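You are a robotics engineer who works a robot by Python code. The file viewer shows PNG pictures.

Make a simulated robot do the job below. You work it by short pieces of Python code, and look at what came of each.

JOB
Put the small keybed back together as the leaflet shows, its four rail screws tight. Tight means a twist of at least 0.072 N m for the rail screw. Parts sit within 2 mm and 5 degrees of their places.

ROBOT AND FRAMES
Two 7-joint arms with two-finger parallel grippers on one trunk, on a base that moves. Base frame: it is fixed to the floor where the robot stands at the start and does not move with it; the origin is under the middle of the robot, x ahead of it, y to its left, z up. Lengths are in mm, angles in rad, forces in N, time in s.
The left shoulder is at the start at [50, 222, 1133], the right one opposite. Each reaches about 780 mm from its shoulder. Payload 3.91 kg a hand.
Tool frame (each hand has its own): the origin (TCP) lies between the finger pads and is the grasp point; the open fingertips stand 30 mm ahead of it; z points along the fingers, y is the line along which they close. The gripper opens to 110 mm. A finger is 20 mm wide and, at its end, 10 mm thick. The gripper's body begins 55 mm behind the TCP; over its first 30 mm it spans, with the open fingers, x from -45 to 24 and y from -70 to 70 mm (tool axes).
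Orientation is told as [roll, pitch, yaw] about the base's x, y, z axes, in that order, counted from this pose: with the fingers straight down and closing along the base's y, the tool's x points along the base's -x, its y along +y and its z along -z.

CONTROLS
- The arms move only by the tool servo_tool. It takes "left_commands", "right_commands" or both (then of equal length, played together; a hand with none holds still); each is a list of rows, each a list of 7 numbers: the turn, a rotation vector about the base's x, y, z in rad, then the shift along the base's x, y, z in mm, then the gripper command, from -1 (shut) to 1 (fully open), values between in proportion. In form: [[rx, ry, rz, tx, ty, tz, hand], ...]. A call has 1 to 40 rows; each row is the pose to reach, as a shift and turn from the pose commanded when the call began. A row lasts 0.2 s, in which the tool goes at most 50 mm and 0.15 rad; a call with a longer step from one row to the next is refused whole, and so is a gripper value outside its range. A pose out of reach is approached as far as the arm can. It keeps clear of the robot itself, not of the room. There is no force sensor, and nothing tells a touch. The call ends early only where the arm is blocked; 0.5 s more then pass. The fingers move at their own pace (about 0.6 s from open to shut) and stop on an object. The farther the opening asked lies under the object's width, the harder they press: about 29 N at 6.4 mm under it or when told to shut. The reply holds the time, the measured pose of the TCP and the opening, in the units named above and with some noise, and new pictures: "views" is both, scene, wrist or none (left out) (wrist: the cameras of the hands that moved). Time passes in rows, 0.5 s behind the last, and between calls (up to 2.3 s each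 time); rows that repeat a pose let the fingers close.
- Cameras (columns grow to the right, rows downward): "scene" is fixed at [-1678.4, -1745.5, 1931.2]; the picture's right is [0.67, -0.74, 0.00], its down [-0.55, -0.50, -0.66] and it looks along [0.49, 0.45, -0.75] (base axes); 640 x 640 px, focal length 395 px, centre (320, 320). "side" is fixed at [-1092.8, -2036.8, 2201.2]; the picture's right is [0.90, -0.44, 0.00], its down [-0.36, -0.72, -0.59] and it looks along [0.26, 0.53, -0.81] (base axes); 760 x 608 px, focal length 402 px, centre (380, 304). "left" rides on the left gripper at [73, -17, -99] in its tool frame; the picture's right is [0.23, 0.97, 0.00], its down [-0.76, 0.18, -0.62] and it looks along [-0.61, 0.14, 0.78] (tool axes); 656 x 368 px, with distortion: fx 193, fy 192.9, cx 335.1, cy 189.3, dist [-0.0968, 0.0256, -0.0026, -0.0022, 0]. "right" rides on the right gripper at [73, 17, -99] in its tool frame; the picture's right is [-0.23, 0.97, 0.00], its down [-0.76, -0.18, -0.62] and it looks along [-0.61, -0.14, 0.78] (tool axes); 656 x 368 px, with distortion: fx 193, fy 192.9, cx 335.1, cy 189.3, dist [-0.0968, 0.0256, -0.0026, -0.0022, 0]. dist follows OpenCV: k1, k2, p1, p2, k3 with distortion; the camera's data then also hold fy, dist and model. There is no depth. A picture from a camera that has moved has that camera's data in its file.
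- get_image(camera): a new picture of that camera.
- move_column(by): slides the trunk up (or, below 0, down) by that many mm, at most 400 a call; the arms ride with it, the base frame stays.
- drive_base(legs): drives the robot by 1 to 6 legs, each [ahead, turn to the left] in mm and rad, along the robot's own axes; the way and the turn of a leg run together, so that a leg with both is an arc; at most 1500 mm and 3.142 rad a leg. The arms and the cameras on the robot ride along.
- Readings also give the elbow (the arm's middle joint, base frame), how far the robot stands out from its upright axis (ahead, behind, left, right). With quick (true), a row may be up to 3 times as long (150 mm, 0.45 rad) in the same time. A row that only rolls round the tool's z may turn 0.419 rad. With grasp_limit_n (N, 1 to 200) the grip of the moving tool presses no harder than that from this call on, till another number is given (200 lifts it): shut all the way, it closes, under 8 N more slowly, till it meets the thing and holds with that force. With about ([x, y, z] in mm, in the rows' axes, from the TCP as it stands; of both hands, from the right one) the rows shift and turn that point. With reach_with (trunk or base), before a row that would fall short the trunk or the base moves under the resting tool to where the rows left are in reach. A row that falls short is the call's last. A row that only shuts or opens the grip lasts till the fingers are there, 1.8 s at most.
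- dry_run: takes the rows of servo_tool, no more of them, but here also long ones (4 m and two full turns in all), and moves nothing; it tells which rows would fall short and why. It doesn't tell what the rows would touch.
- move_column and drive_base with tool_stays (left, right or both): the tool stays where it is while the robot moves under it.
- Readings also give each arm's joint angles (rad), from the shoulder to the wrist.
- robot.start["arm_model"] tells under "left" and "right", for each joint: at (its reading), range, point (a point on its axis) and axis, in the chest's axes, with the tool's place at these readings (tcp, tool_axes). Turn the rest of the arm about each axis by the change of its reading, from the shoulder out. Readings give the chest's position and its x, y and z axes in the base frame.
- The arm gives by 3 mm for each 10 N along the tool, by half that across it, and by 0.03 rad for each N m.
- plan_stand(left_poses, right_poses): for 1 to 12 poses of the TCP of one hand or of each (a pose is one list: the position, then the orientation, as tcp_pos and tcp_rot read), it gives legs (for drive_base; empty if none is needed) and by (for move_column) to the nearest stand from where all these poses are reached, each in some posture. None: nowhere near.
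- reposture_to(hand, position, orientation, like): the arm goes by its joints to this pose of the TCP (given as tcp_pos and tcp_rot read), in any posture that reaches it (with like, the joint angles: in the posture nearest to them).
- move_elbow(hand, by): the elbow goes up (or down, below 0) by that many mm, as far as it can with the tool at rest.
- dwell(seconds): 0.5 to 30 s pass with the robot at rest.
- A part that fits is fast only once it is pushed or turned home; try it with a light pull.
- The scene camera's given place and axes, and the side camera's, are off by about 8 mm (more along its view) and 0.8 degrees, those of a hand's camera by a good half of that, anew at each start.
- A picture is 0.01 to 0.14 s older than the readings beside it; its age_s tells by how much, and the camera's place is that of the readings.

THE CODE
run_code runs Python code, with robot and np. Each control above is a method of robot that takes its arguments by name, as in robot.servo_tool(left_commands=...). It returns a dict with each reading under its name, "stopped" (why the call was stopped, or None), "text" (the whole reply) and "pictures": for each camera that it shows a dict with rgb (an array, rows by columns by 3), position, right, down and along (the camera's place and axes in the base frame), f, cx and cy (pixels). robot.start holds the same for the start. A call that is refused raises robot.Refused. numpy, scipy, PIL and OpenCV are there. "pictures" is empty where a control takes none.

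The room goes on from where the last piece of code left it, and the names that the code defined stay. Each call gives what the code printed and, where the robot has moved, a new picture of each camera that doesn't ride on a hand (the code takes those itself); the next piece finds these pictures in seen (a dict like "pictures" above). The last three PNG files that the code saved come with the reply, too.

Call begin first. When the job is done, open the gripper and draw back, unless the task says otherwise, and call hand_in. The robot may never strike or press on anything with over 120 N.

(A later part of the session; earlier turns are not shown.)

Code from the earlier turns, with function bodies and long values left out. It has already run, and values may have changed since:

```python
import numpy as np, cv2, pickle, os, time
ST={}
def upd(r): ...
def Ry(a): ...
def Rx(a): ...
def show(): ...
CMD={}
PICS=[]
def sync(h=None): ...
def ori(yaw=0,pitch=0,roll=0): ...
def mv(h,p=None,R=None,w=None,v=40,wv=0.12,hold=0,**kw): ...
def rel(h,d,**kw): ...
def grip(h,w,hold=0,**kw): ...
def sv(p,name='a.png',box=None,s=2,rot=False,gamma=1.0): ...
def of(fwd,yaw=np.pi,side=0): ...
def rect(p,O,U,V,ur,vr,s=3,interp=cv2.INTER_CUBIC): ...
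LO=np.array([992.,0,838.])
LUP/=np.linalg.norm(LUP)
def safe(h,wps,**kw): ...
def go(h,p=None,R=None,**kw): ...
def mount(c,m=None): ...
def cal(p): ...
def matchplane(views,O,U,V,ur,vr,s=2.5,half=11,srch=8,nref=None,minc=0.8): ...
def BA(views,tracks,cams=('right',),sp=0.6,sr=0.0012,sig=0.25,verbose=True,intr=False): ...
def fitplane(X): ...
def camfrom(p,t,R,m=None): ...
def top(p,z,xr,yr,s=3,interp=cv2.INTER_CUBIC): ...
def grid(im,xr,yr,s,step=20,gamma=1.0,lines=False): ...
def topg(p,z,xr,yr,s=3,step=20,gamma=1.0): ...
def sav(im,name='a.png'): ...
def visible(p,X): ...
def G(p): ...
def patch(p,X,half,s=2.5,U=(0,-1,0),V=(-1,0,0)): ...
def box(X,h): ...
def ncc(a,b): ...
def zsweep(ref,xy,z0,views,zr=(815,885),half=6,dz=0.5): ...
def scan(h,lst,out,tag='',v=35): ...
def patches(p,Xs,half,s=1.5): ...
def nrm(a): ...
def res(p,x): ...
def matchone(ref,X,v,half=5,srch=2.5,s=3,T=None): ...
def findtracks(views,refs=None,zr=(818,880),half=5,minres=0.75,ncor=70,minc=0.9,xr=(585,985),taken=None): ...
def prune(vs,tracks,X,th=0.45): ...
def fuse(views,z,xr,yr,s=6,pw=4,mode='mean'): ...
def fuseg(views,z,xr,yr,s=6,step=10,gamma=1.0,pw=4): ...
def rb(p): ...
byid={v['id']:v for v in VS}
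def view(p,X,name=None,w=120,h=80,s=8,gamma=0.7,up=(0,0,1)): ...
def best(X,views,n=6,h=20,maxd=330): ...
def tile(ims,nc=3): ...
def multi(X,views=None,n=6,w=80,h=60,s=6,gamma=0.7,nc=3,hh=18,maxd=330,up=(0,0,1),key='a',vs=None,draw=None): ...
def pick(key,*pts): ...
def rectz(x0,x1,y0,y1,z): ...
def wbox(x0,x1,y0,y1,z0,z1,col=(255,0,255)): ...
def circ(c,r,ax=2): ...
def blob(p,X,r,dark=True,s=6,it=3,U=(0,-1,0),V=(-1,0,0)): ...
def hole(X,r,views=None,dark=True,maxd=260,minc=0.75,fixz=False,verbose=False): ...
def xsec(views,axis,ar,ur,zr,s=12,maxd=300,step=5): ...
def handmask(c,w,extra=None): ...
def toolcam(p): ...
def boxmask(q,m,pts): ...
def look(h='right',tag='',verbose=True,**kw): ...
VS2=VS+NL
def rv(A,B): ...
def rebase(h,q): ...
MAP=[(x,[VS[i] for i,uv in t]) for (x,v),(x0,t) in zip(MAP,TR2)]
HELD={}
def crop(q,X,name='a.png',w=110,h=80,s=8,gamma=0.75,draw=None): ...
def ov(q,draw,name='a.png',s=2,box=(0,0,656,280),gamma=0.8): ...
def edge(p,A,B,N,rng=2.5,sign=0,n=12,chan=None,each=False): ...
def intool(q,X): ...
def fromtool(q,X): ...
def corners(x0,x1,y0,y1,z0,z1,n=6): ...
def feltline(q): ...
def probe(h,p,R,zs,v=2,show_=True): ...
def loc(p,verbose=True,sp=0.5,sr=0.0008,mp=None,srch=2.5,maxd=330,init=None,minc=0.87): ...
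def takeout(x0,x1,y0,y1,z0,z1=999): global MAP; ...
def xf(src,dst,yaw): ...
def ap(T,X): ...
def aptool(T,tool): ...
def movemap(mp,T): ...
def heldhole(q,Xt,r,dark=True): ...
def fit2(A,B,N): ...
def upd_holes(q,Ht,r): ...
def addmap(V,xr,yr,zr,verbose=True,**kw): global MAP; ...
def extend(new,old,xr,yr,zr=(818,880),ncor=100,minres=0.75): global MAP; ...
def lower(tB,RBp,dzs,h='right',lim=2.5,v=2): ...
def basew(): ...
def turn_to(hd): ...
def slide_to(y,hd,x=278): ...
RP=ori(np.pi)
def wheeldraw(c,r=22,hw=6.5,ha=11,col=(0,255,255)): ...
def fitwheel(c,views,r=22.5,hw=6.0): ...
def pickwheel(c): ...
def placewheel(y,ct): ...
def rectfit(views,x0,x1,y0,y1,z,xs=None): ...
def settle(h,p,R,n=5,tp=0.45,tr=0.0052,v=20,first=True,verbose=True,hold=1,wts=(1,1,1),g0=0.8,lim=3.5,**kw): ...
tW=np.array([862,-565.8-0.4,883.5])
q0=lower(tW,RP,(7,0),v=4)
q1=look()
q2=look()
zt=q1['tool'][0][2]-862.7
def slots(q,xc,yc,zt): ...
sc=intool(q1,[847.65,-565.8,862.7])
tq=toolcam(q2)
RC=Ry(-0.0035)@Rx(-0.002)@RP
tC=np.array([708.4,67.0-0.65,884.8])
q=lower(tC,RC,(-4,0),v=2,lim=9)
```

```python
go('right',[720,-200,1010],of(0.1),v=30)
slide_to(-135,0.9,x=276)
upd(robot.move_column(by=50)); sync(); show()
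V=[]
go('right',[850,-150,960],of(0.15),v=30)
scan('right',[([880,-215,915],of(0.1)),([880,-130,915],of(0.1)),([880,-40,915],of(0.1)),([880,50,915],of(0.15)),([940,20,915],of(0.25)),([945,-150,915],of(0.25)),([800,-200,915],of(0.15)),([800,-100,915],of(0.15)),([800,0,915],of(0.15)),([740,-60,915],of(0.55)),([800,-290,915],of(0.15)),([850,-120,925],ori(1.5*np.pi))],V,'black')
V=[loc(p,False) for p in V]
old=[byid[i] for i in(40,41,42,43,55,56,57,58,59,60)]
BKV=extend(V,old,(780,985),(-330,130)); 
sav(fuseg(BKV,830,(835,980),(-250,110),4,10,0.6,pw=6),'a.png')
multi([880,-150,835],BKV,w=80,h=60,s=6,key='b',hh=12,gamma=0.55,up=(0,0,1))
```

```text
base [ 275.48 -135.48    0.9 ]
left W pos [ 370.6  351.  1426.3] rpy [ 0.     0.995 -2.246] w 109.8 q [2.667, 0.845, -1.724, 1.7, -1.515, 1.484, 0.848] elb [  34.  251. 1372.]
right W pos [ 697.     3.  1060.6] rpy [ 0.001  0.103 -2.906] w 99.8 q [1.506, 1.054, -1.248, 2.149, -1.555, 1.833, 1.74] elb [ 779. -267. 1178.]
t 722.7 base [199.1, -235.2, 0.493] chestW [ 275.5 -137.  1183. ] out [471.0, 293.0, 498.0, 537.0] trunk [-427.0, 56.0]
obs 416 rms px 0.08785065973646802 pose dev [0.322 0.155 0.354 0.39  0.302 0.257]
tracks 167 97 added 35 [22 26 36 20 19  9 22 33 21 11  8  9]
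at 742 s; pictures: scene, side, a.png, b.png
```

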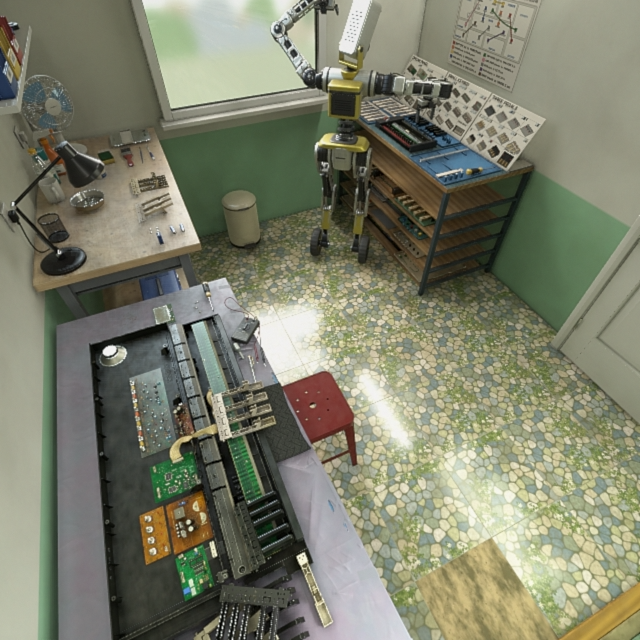

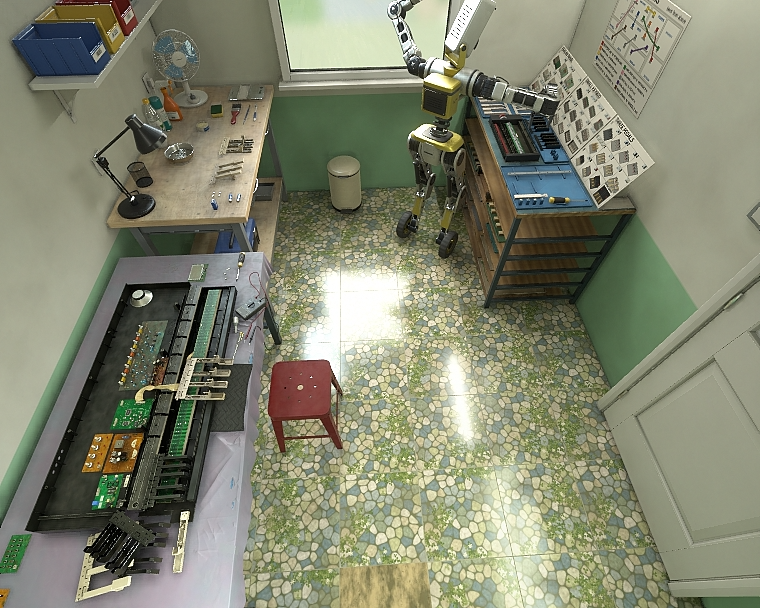

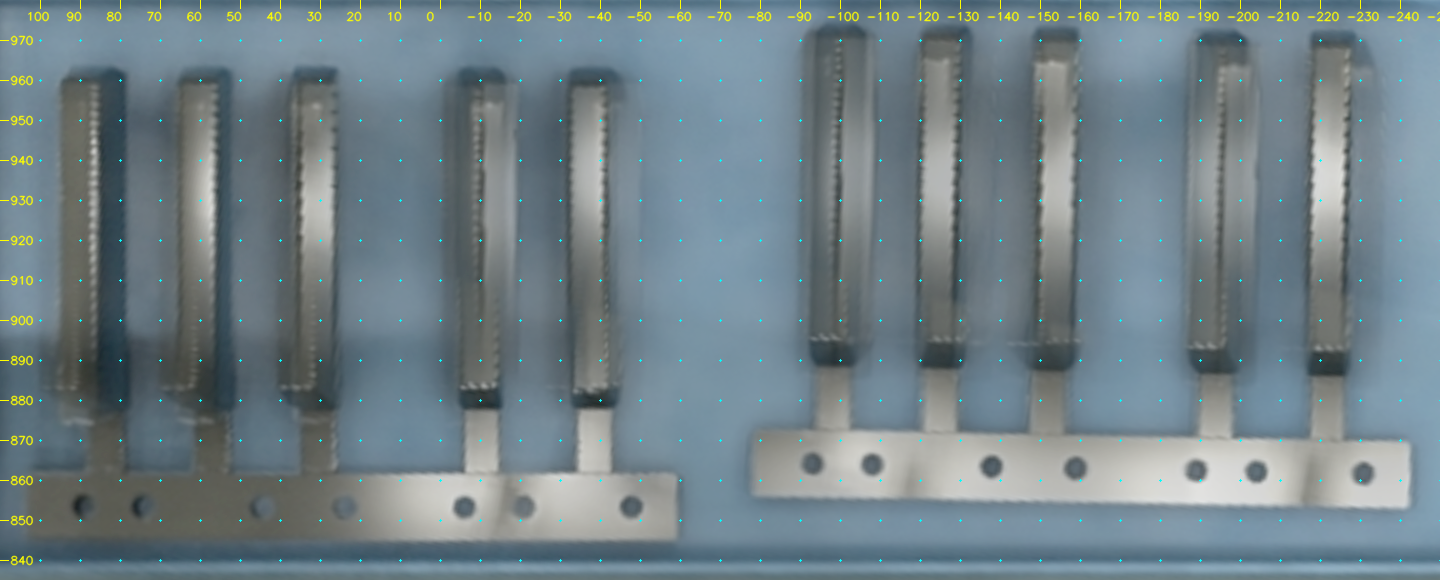

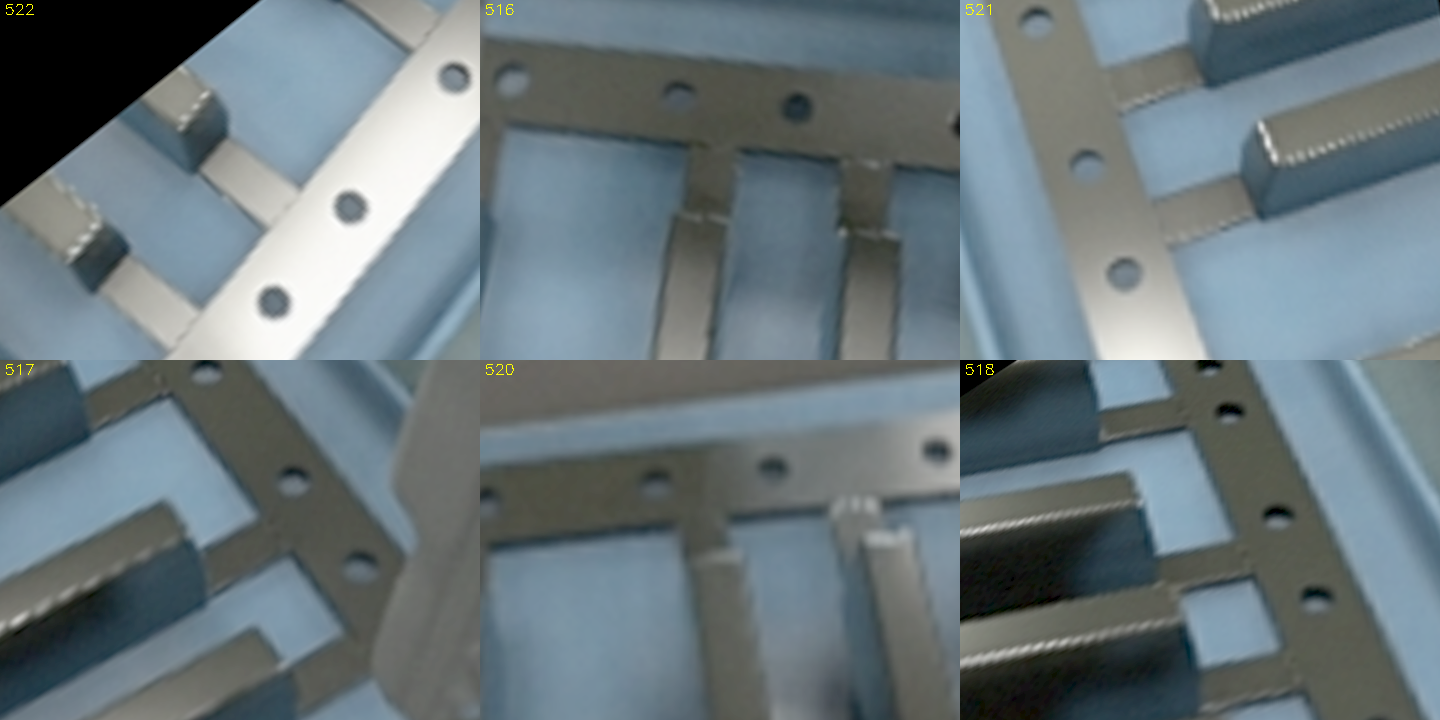

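```python
allB=BKV+old
for y in(89.3,74.5,44.3,24,-6,-21,-48): print(hole([853.4,y,829],2.7,allB,dark=None))
for x,y in((864,-93),(863.8,-108),(863.4,-138),(863,-159),(862.5,-189),(862.2,-204),(861.8,-231)): print(hole([x,y,829],2.7,allB,dark=None))
sav(xsec(allB,0,(900,950),(-55,45),(820,856),s=14),'a.png')
multi([795,-69,862],BKV+VS2,w=40,h=40,s=10,key='b',hh=8,gamma=0.6,n=6)
```

```text
(array([853.11,  90.02, 826.99]), 2.59, 6, 0.4)
(array([853.07,  75.25, 826.94]), 2.7, 5, 0.4)
(array([852.97,  44.8 , 827.34]), 2.43, 8, 0.8)
(array([853.21,  24.16, 826.87]), 2.48, 10, 0.7)
(array([853.26,  -5.87, 826.9 ]), 2.52, 10, 0.6)
(array([853.25, -21.03, 827.01]), 2.57, 9, 0.6)
(array([853.31, -48.07, 827.54]), 2.7, 11, 0.7)
(array([864.27, -92.88, 827.78]), 2.62, 16, 0.9)
(array([ 863.9 , -108.07,  827.44]), 2.61, 13, 0.7)
(array([ 863.32, -137.92,  828.51]), 2.68, 11, 1.1)
(array([ 863.01, -158.88,  828.12]), 2.74, 14, 0.8)
(array([ 862.49, -188.9 ,  828.23]), 2.72, 12, 0.8)
(array([ 862.18, -204.05,  828.36]), 2.62, 10, 0.9)
(array([ 861.61, -230.84,  827.49]), 2.64, 9, 0.5)
views [515, 516, 517, 518, 519, 520, 521, 522, 524, 40, 41, 55, 56, 57, 58] [ 0.91  0.67  0.28 -0.21 -0.04  0.72  0.86  0.55  0.35  0.78  0.49 -0.5  -0.13  0.28  0.71]
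at 742 s; pictures: a.png, b.png
```

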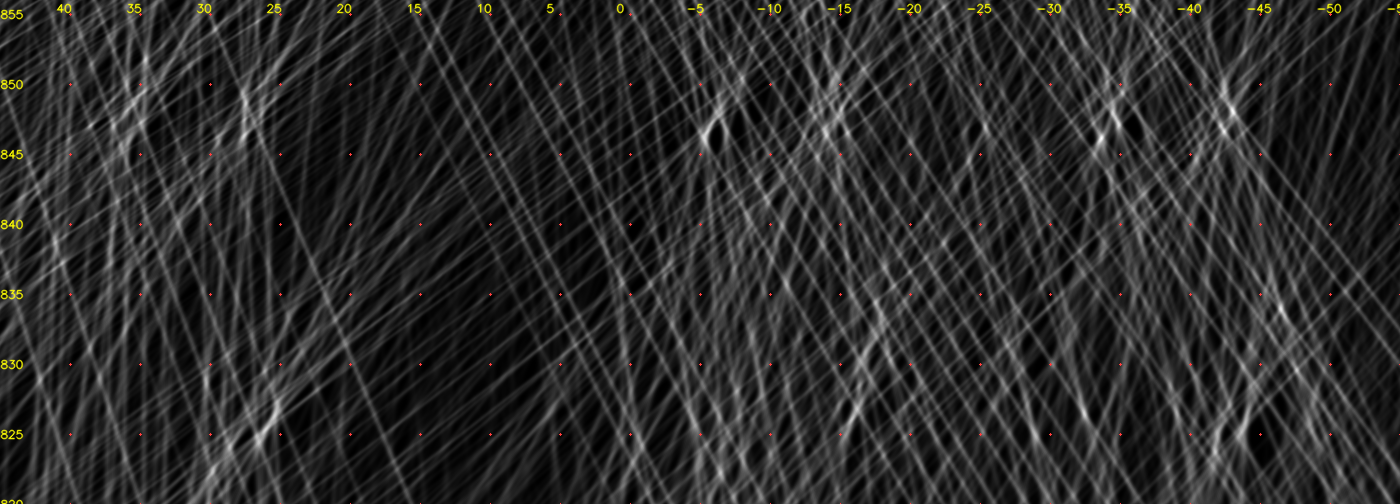

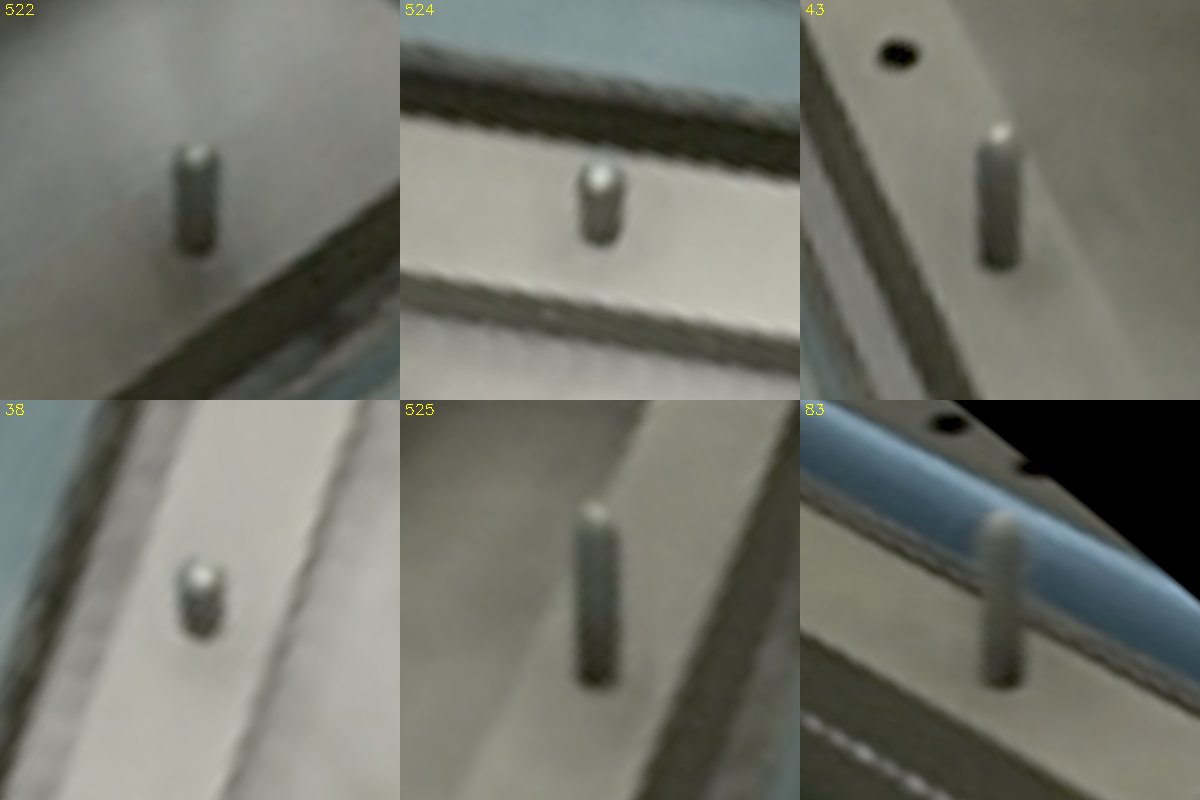

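```python
import glob, inspect
import types
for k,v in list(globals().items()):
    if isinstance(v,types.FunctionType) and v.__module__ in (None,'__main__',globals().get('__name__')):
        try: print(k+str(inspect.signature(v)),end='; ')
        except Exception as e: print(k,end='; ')
print(); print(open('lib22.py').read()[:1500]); show(); print(len(MAP),len(PICS))
print(sorted(glob.glob('*.png')))
```

```text
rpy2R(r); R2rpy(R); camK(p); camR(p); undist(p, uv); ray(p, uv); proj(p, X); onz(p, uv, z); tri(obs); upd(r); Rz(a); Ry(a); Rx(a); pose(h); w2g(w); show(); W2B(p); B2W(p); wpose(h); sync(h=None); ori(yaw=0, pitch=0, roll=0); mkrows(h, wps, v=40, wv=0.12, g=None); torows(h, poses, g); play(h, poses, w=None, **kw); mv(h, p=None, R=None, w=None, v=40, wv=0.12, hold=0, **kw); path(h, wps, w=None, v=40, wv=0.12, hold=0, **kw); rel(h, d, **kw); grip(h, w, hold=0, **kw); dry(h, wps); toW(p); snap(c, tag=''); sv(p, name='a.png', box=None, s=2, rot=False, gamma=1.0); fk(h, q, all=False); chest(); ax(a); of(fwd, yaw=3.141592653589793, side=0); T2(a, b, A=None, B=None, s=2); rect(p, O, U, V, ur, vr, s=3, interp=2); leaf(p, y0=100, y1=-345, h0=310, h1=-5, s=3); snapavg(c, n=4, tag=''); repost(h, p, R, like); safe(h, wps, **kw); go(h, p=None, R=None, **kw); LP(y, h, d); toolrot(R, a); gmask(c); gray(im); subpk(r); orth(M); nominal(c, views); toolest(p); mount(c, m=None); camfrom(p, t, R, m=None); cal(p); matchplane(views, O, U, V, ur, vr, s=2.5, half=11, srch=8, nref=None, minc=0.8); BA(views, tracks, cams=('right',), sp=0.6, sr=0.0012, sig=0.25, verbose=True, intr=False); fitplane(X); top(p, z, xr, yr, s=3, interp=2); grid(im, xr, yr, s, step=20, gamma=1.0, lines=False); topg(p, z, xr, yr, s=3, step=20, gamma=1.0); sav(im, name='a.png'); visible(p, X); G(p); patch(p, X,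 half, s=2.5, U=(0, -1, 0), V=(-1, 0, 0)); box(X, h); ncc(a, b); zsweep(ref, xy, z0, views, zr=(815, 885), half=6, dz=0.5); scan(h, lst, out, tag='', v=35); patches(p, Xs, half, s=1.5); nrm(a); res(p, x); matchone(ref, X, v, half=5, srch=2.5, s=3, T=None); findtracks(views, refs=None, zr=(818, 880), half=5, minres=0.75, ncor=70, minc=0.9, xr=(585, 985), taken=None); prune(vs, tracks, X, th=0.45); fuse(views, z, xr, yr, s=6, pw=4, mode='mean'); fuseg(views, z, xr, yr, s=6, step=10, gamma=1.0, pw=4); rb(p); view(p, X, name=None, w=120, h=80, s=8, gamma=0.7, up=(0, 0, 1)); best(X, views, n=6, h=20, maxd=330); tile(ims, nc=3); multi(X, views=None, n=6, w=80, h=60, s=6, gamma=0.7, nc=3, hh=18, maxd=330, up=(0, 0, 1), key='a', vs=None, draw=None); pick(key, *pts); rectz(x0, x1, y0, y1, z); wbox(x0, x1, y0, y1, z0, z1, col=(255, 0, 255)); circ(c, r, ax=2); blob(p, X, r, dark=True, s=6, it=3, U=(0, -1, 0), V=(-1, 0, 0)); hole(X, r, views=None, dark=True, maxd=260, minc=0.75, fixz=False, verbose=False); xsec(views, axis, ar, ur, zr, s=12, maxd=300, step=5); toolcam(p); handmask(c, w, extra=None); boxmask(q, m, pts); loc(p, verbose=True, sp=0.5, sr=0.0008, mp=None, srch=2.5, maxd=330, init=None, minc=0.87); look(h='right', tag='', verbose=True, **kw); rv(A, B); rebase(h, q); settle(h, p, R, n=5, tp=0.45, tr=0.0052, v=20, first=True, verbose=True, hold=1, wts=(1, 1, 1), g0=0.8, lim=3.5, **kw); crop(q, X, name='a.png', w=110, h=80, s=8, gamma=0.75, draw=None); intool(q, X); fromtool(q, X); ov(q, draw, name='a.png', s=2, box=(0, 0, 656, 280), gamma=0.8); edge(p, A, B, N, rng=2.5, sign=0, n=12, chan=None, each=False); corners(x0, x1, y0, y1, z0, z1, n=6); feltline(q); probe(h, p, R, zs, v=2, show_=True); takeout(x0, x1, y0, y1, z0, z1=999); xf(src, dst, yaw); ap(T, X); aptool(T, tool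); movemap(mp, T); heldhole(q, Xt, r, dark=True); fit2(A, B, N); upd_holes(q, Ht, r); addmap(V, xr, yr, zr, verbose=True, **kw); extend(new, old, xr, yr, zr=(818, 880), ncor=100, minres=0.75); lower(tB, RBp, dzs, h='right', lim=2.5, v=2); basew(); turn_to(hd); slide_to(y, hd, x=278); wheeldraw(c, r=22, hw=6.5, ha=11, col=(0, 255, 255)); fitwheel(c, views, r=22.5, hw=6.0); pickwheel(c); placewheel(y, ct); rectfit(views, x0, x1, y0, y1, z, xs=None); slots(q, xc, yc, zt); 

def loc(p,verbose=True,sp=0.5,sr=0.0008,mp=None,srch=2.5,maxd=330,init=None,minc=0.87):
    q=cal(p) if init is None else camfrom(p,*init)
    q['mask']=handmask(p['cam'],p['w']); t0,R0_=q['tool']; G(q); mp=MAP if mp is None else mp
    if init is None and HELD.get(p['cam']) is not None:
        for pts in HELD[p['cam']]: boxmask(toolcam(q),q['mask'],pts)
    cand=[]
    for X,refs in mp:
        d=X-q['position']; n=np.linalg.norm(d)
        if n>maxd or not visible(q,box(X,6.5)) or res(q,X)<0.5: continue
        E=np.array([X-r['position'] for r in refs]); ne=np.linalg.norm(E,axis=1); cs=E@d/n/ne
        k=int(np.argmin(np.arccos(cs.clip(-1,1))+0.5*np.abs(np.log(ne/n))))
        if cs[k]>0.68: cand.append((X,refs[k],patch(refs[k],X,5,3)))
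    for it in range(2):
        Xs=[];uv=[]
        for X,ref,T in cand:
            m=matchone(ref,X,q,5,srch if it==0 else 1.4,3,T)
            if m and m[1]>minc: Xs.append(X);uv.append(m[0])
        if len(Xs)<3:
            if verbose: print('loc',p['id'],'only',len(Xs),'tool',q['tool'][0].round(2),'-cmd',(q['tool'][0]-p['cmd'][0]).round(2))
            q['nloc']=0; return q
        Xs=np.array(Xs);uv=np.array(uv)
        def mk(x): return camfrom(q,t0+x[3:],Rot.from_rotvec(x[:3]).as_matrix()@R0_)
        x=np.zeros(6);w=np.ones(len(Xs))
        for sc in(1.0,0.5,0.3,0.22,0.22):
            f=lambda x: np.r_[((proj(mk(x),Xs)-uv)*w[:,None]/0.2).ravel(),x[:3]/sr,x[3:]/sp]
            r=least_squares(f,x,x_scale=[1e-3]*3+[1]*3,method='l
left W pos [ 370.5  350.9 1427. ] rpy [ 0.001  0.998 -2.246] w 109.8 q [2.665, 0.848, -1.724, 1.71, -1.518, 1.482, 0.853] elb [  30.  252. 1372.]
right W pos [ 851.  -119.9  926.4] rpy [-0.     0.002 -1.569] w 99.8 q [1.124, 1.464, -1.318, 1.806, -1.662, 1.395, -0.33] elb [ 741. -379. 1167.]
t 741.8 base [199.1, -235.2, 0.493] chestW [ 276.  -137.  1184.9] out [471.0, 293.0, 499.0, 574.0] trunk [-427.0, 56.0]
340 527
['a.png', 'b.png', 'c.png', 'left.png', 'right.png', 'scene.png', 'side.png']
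at 742 s; pictures: none, as the robot has not moved
```

```python
q=look()
sv(q,'a.png',s=2,gamma=0.8)
print([ (v['id'],v['tag']) for v in PICS if v['tag']][:80])
sav(fuseg(BKV,848,(830,1000),(-260,120),s=3.5,step=20,gamma=0.6),'b.png')
print([v['id'] for v in BKV])
```

```text
loc 527 n 11 / 24 d [ 0.82 -0.59 -0.53] sd [0.14 0.12 0.19] tool [ 851.28 -120.05  926.16] -cmd [ 1.28 -0.05  1.16] [ 0.8 -0.2  1. ]
[(7, 'leaf'), (8, 'leaf'), (9, 'leaf'), (10, 'leaf'), (11, 'leaf'), (12, 'leaf'), (13, 'leaf'), (14, 'leaf'), (15, 'leaf'), (16, 'leaf'), (17, 'leaf'), (18, 'leaf'), (19, 'cal'), (20, 'cal'), (21, 'cal'), (22, 'cal'), (23, 'cal'), (24, 'cal'), (25, 'cal'), (26, 'cal'), (27, 'cal'), (28, 'cal'), (29, 'cal'), (30, 'cal'), (31, 'cal'), (32, 'cal'), (33, 'survey'), (34, 'survey'), (35, 'survey'), (36, 'survey'), (37, 'survey'), (38, 'survey'), (39, 'survey'), (40, 'chassis'), (41, 'chassis'), (42, 'chassis'), (43, 'chassis'), (44, 'chassis'), (45, 'chassis'), (46, 'chassis'), (47, 'chassis'), (48, 'chassis'), (49, 'chassis'), (50, 'chassis'), (51, 'chassis'), (52, 'back'), (53, 'back'), (54, 'back'), (55, 'back'), (56, 'back'), (57, 'back'), (58, 'back'), (59, 'back'), (60, 'back'), (61, 'back'), (62, 'back'), (63, 'chassis'), (64, 'chassis'), (65, 'chassis'), (66, 'chassis'), (67, 'chassis'), (68, 'rtray'), (69, 'rtray'), (70, 'rtray'), (71, 'rtray'), (72, 'rtray'), (73, 'rtray'), (74, 'rtray'), (75, 'rtray'), (76, 'rtray'), (77, 'rtray'), (78, 'finger'), (79, 'finger'), (80, 'finger'), (81, 'finger'), (82, 'finger'), (83, 'chassis'), (84, 'chassis'), (85, 'chassis'), (86, 'chassis')]
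[515, 516, 517, 518, 519, 520, 521, 522, 523, 524, 525, 526]
at 742 s; pictures: a.png, b.png
```

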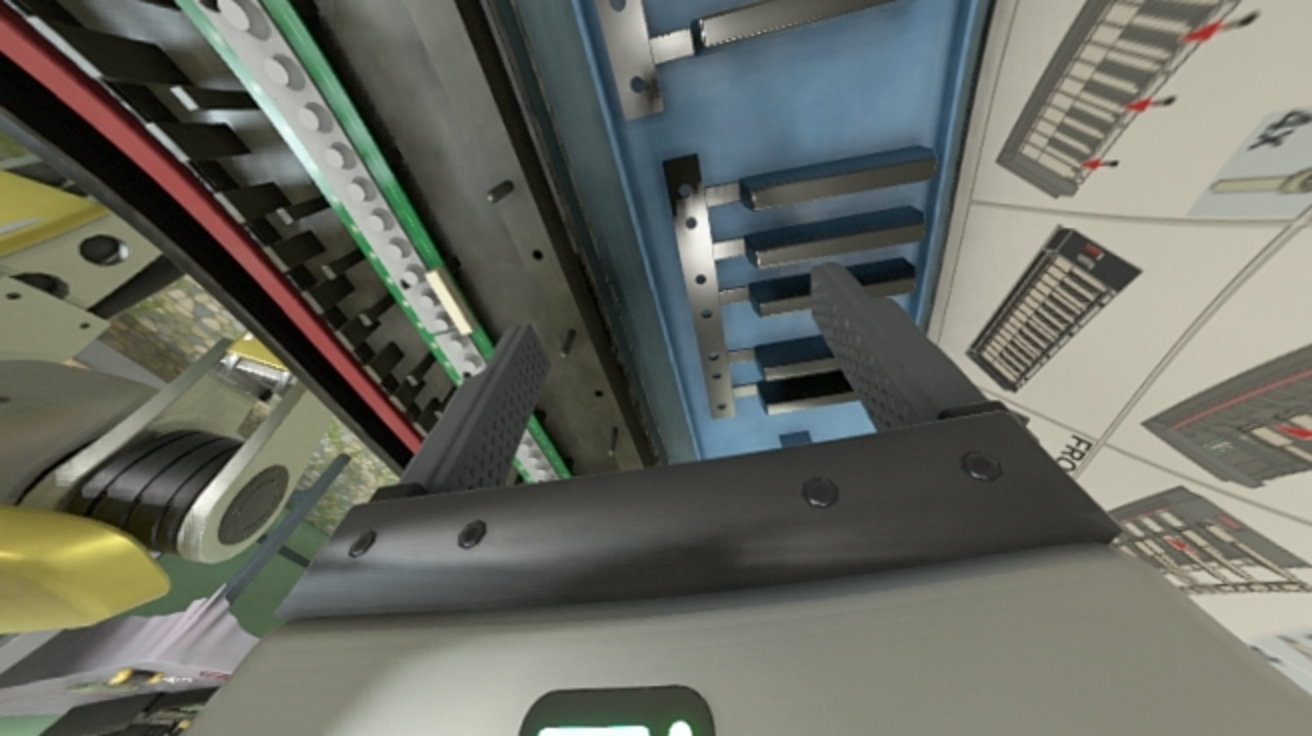

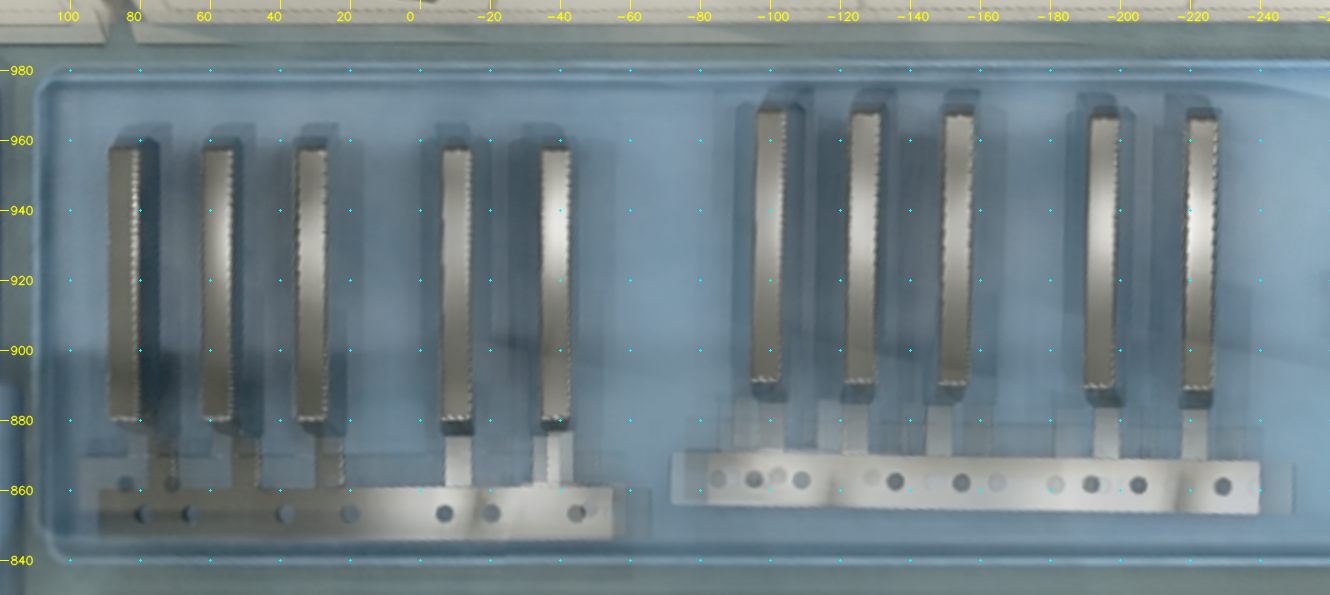

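```python
LV=[PICS[i] for i in range(7,33)]
for v in LV: print(v['id'],v['cam'],v['position'].round(0),v['along'].round(2))
print(LO,LUP)
```

```text
7 right [ 988.   -1. 1143.] [ 0.38  0.14 -0.92]
8 right [ 987. -101. 1144.] [ 0.38  0.14 -0.91]
9 right [ 987. -202. 1142.] [ 0.38  0.14 -0.91]
10 right [ 988. -302. 1145.] [ 0.38  0.14 -0.91]
11 right [ 950. -272. 1076.] [ 0.29  0.14 -0.95]
12 right [ 953. -180. 1077.] [ 0.29  0.14 -0.95]
13 right [ 952.  -89. 1076.] [ 0.29  0.13 -0.95]
14 right [ 951.   10. 1076.] [ 0.28  0.13 -0.95]
15 right [ 930.   10. 1046.] [ 0.14  0.14 -0.98]
16 right [ 930.  -91. 1047.] [ 0.14  0.14 -0.98]
17 right [ 929. -181. 1046.] [ 0.14  0.13 -0.98]
18 right [ 928. -272. 1048.] [ 0.14  0.14 -0.98]
19 right [ 959. -181. 1150.] [ 0.23  0.14 -0.96]
20 right [ 944. -219. 1133.] [ 0.35  0.46 -0.82]
21 right [ 920. -238. 1102.] [ 0.56  0.61 -0.56]
22 right [ 963. -211. 1133.] [ 0.2   0.54 -0.82]
23 right [ 959. -147. 1151.] [ 0.23  0.02 -0.97]
24 right [ 949.  -97. 1139.] [ 0.3  -0.4  -0.87]
25 right [ 922.  -69. 1104.] [ 0.54 -0.61 -0.58]
26 right [ 890.  -78. 1065.] [ 0.8  -0.55 -0.25]
27 right [ 869. -118. 1039.] [ 0.97 -0.22 -0.03]
28 right [ 874.  -90. 1046.] [ 0.88 -0.45 -0.17]
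29 right [ 973.  -87. 1161.] [ 0.25 -0.47 -0.84]
30 right [1019.  -98. 1181.] [-0.12 -0.05 -0.99]
31 right [ 888. -122. 1108.] [ 0.59  0.14 -0.79]
32 right [ 861. -135. 1184.] [ 0.37  0.26 -0.89]
[992.   0. 838.] [0.557 0.    0.831]
at 742 s; pictures: none, as the robot has not moved
```

```python
def leafim(v,y0,y1,h0,h1,s=5):
    O=np.array([998.,0,834.]); U=np.array([0.5,0,0.866])
    return rect(v,O,[0,-1,0],-U,(-y0,-y1),(-h0,-h1),s)
a=leafim(cal(PICS[15]),110,-110,220,0,4); b=leafim(cal(PICS[17]),-100,-340,220,0,4)
sav(np.hstack([a,b]),'a.png')
```

```text
at 742 s; pictures: a.png
```

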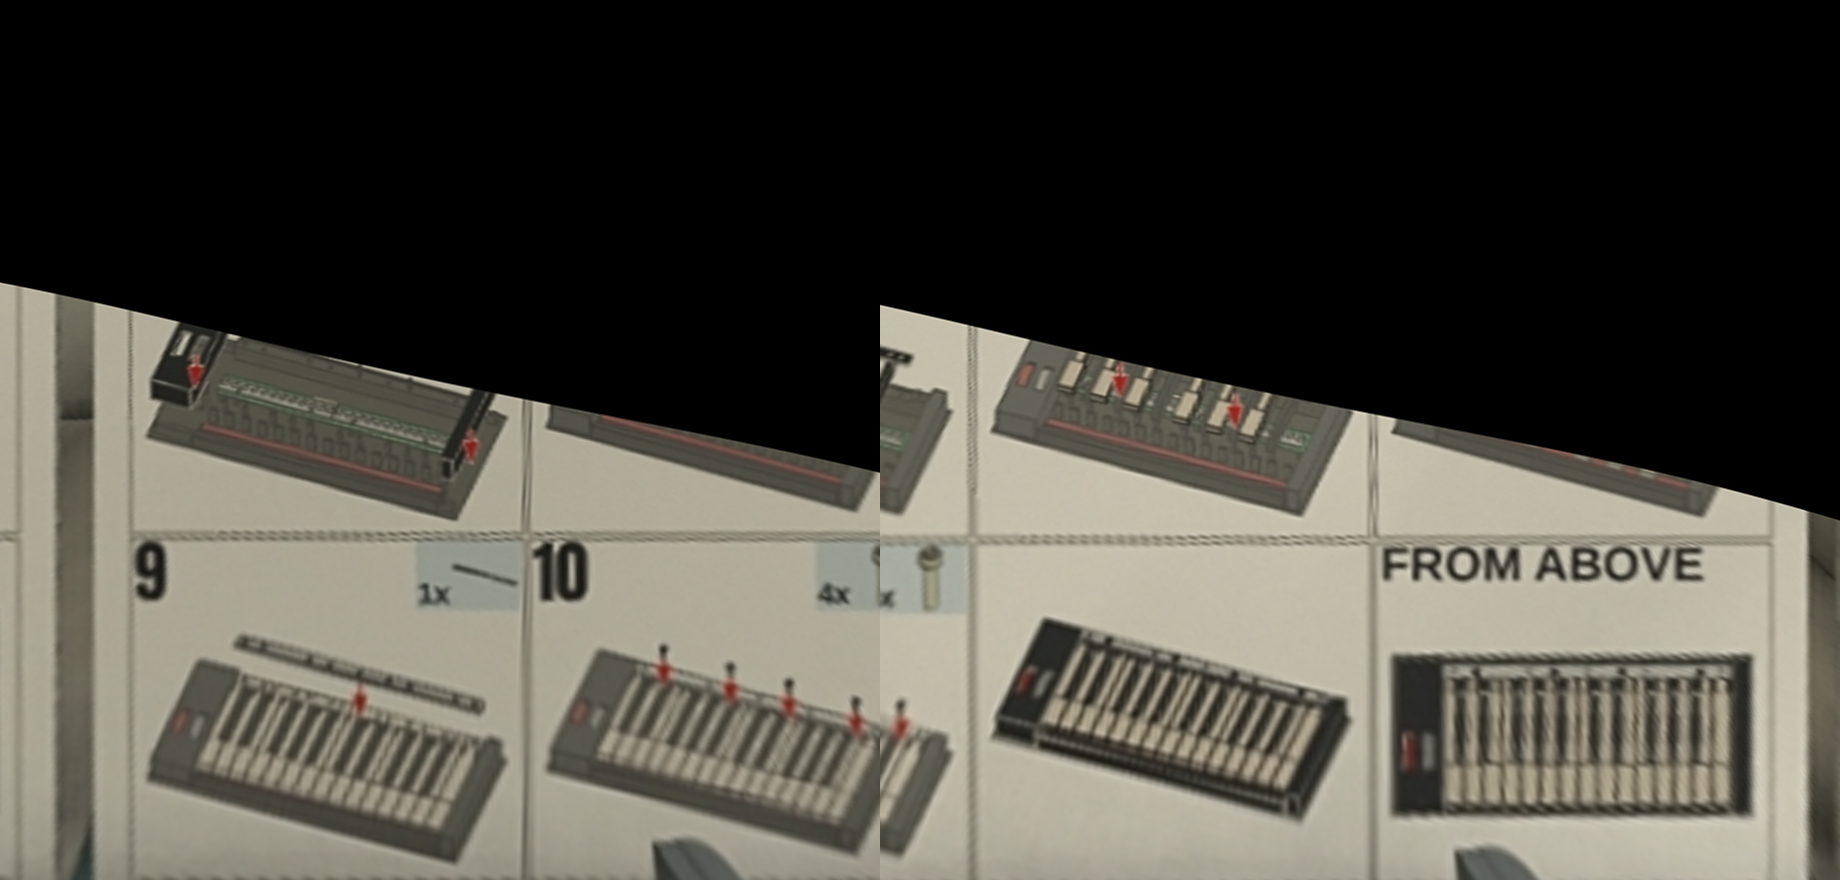

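```python
rebase('right',q)
R2=ori(2*np.pi)
BH=np.array([0,27,42,72,93,123,138.])
HL=np.array([[853.2,y,827.3] for y in(-48.07,-21.0,-5.9,24.1,44.9,75.2,90.0)])
safe('right',[([880,-60,935],ori(1.75*np.pi)),([908,23.8,905],R2)],w=87,hold=1)
q=settle('right',[908,23.8,900],R2,n=3)
dr=[(circ(h,2.6),(255,0,255)) for h in HL]+[(rectz(879,958,y-4.2,y+4.2,848),(0,255,0)) for y in(85,58,31,-10.5,-38.3)]
ov(q,dr,'a.png',s=3,box=(130,0,560,260)); show()
for h in HL: print(blob(q,h,2.6,dark=None)[1:])
```

```text
settle 530 it 2 n 9 err [-0.27  0.74  0.34] [ 1.  -2.2  1.7]
left W pos [ 372.3  350.6 1427. ] rpy [ 0.     0.998 -2.243] w 109.8 q [2.665, 0.85, -1.724, 1.712, -1.52, 1.482, 0.855] elb [  30.  250. 1373.]
right W pos [908.   23.8 900.7] rpy [ 0.002 -0.001  0.   ] w 87.0 q [1.255, 0.918, -1.375, 1.183, -1.726, 1.443, -1.991] elb [ 772. -231. 1129.]
t 746.5 base [199.1, -235.2, 0.493] chestW [ 276.2 -136.8 1185.3] out [578.0, 293.0, 499.0, 510.0] trunk [-427.0, 56.0]
(np.float64(2.8888879615701084), 0.04593855127953783, array([853.443, -48.55 , 827.3  ]))
(np.float64(2.8093840639502345), 0.059612627695528886, array([853.451, -21.405, 827.3  ]))
(np.float64(2.898510014300423), 0.11397526633834754, array([853.455,  -5.9  , 827.3  ]))
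(np.float64(2.9467062748147206), 0.04656190680461947, array([853.355,  23.826, 827.3  ]))
(np.float64(2.9046721619917375), 0.047373888504645745, array([853.406,  45.036, 827.3  ]))
(np.float64(3.0895478457767522), 0.04029920839024825, array([853.371,  75.256, 827.3  ]))
(np.float64(2.857455890121522), 0.07372054370882153, array([853.417,  89.856, 827.3  ]))
at 747 s; pictures: scene, side, a.png
```

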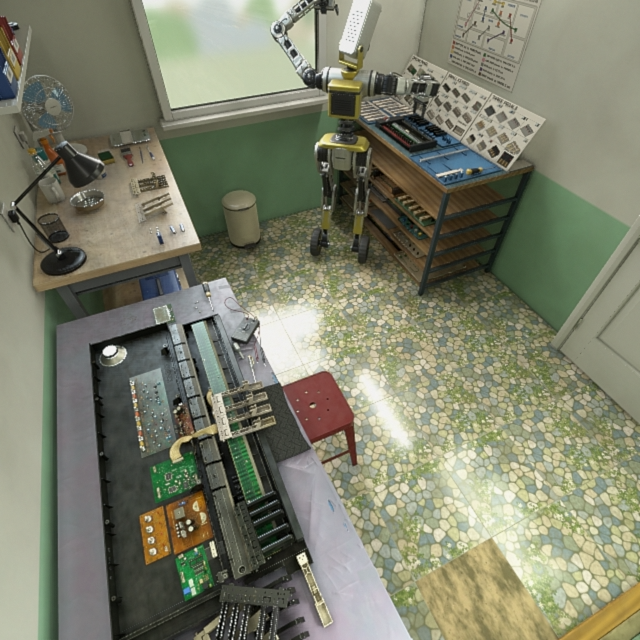

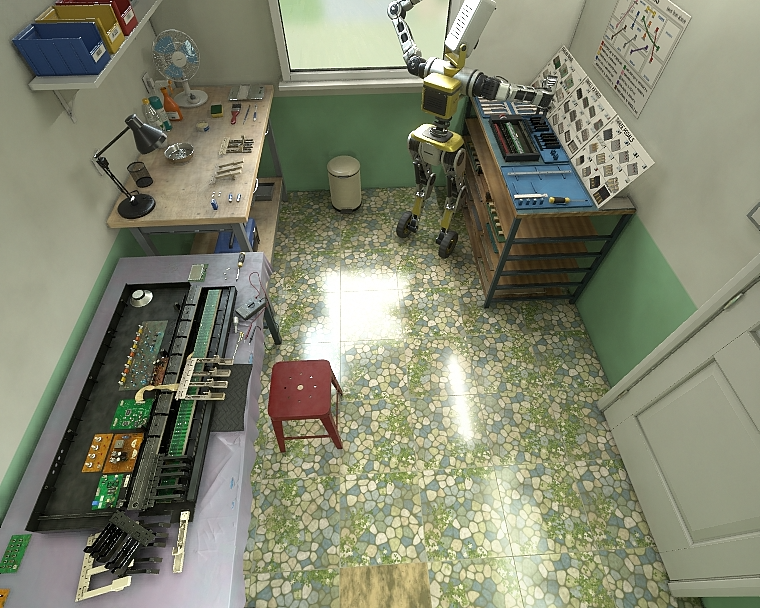

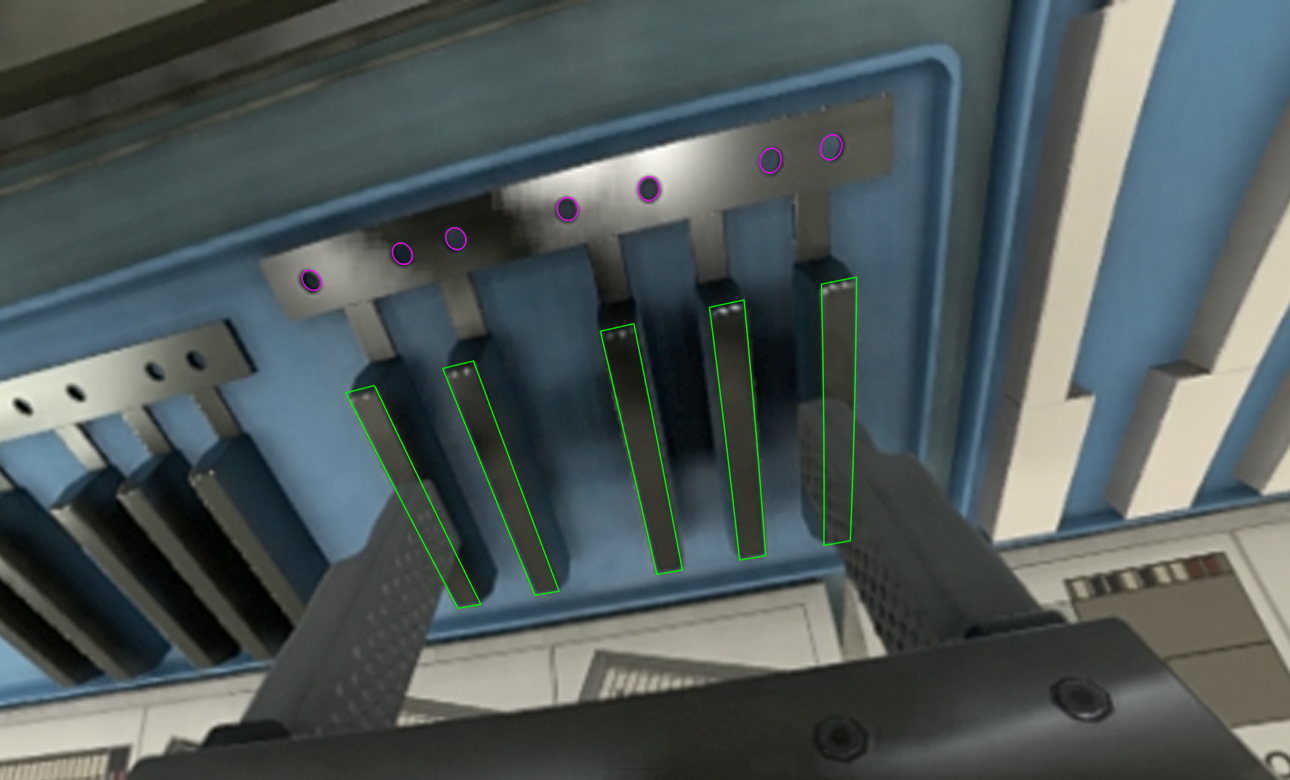

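```python
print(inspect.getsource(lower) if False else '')
q=settle('right',[908,24.1,882],R2,n=3)
q=lower(np.array([908,24.1,858.]),R2,[14,7,0],v=5)
q=look(); ov(q,dr,'a.png',s=3,box=(130,0,560,260))
```

```text
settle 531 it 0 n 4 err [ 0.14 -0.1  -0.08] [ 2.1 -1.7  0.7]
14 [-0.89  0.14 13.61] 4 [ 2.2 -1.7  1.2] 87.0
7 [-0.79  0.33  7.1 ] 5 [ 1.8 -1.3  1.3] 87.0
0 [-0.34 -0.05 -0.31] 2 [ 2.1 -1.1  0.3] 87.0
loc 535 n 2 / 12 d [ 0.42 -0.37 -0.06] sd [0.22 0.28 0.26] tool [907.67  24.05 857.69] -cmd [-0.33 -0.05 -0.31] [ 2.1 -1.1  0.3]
at 749 s; pictures: scene, side, a.png
```

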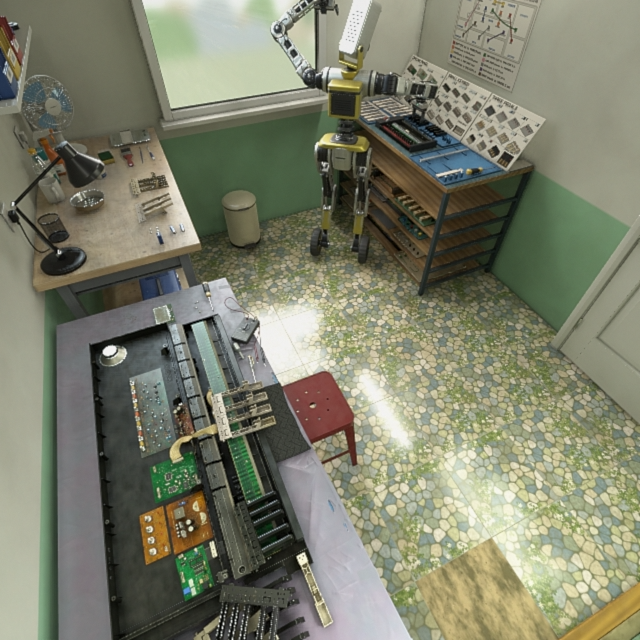

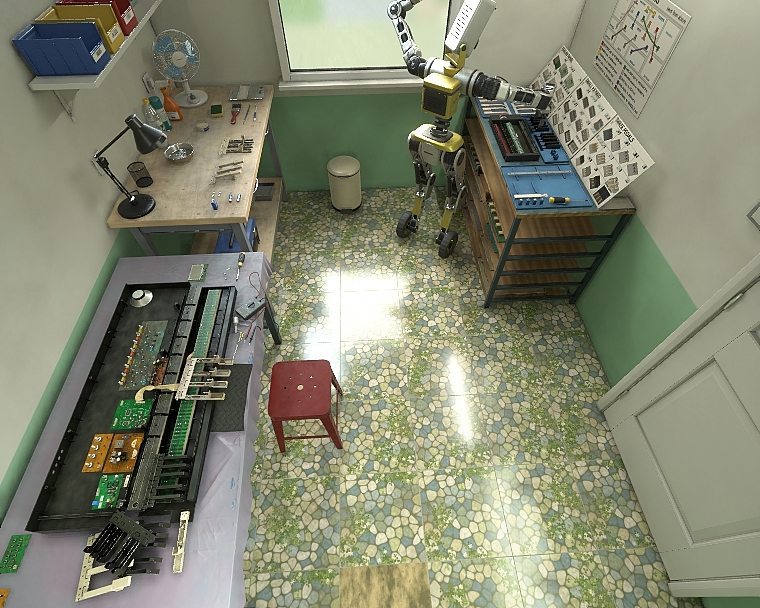

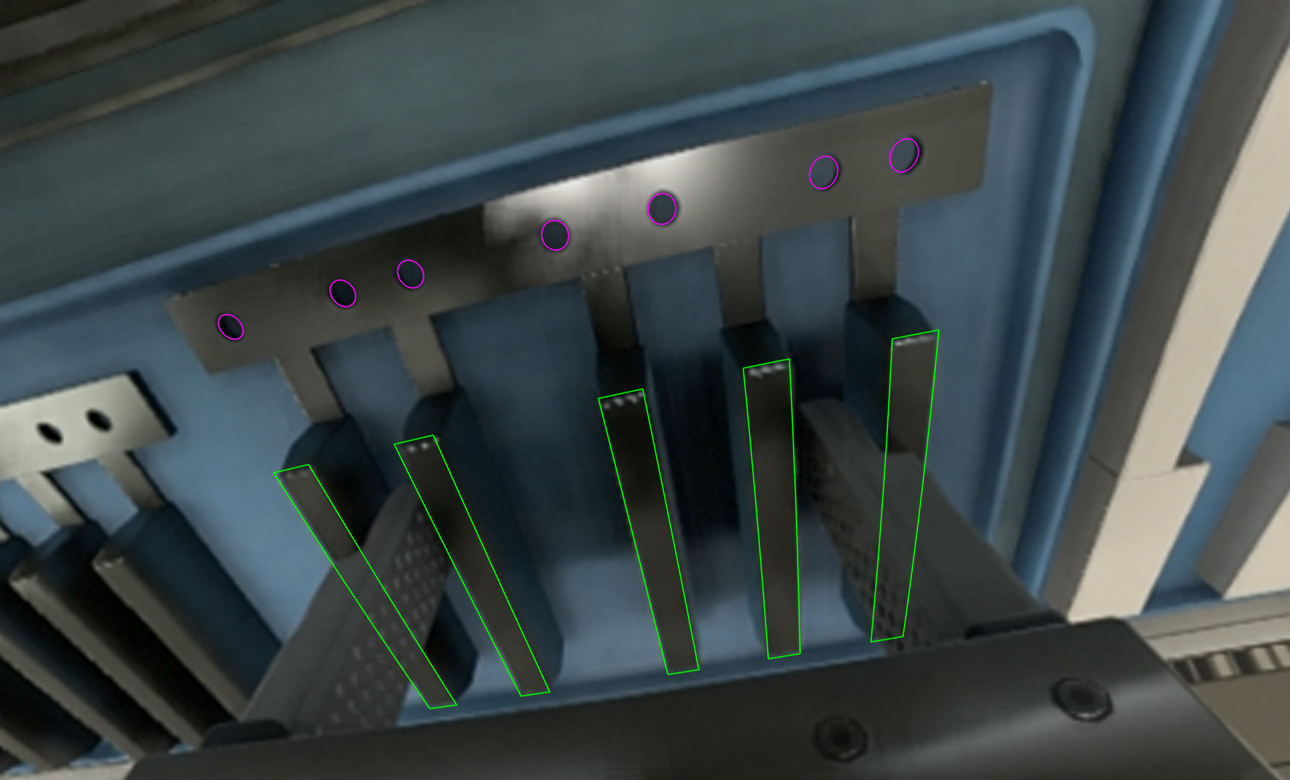

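```python
q0=q
print('w',grip('right',70,hold=4,grasp_limit_n=14))
q1=look()
Ht=intool(q1,HL); Nt=q1['tool'][1].T@[0,0,1]
Ht=np.array([heldhole(q1,h,2.8,None)[0] for h in Ht]); print(Ht.round(2))
takeout(842,970,-62,105,826)
HELD['right']=[corners(-60,66,-85,85,5,35)]
rel('right',[0,0,15],v=5,hold=1); q2=look()
H2=np.array([heldhole(q2,h,2.8,None)[0] for h in Ht]); print((H2-Ht).round(2), ST['right_width'])
ov(toolcam(q2),[(circ(h,2.8),(255,0,255)) for h in Ht],'a.png',s=3,box=(130,0,560,260))
```

```text
w 79.0
loc 536 n 2 / 10 d [ 0.29 -0.39 -0.14] sd [0.25 0.32 0.29] tool [907.42  24.04 857.46] -cmd [-0.58 -0.06 -0.54] [ 2.  -1.2  0.2]
[[ 54.42 -72.62  29.96]
 [ 54.39 -45.47  30.01]
 [ 54.08 -30.35  30.04]
 [ 54.41  -0.42  30.1 ]
 [ 54.41  20.8   30.14]
 [ 54.57  50.59  30.2 ]
 [ 54.44  65.6   30.23]]
loc 537 n 3 / 6 d [ 0.19 -0.39 -0.46] sd [0.25 0.31 0.3 ] tool [907.2   23.49 871.93] -cmd [-0.8  -0.61 -1.07] [ 2.6 -1.   0.8]
[[ 0.07 -0.1   0.  ]
 [ 0.01  0.1   0.  ]
 [ 0.36 -0.09  0.  ]
 [ 0.03  0.05  0.  ]
 [ 0.06 -0.01  0.  ]
 [-0.13  0.32  0.  ]
 [-0.    0.37  0.  ]] 79.0
at 752 s; pictures: scene, side, a.png
```

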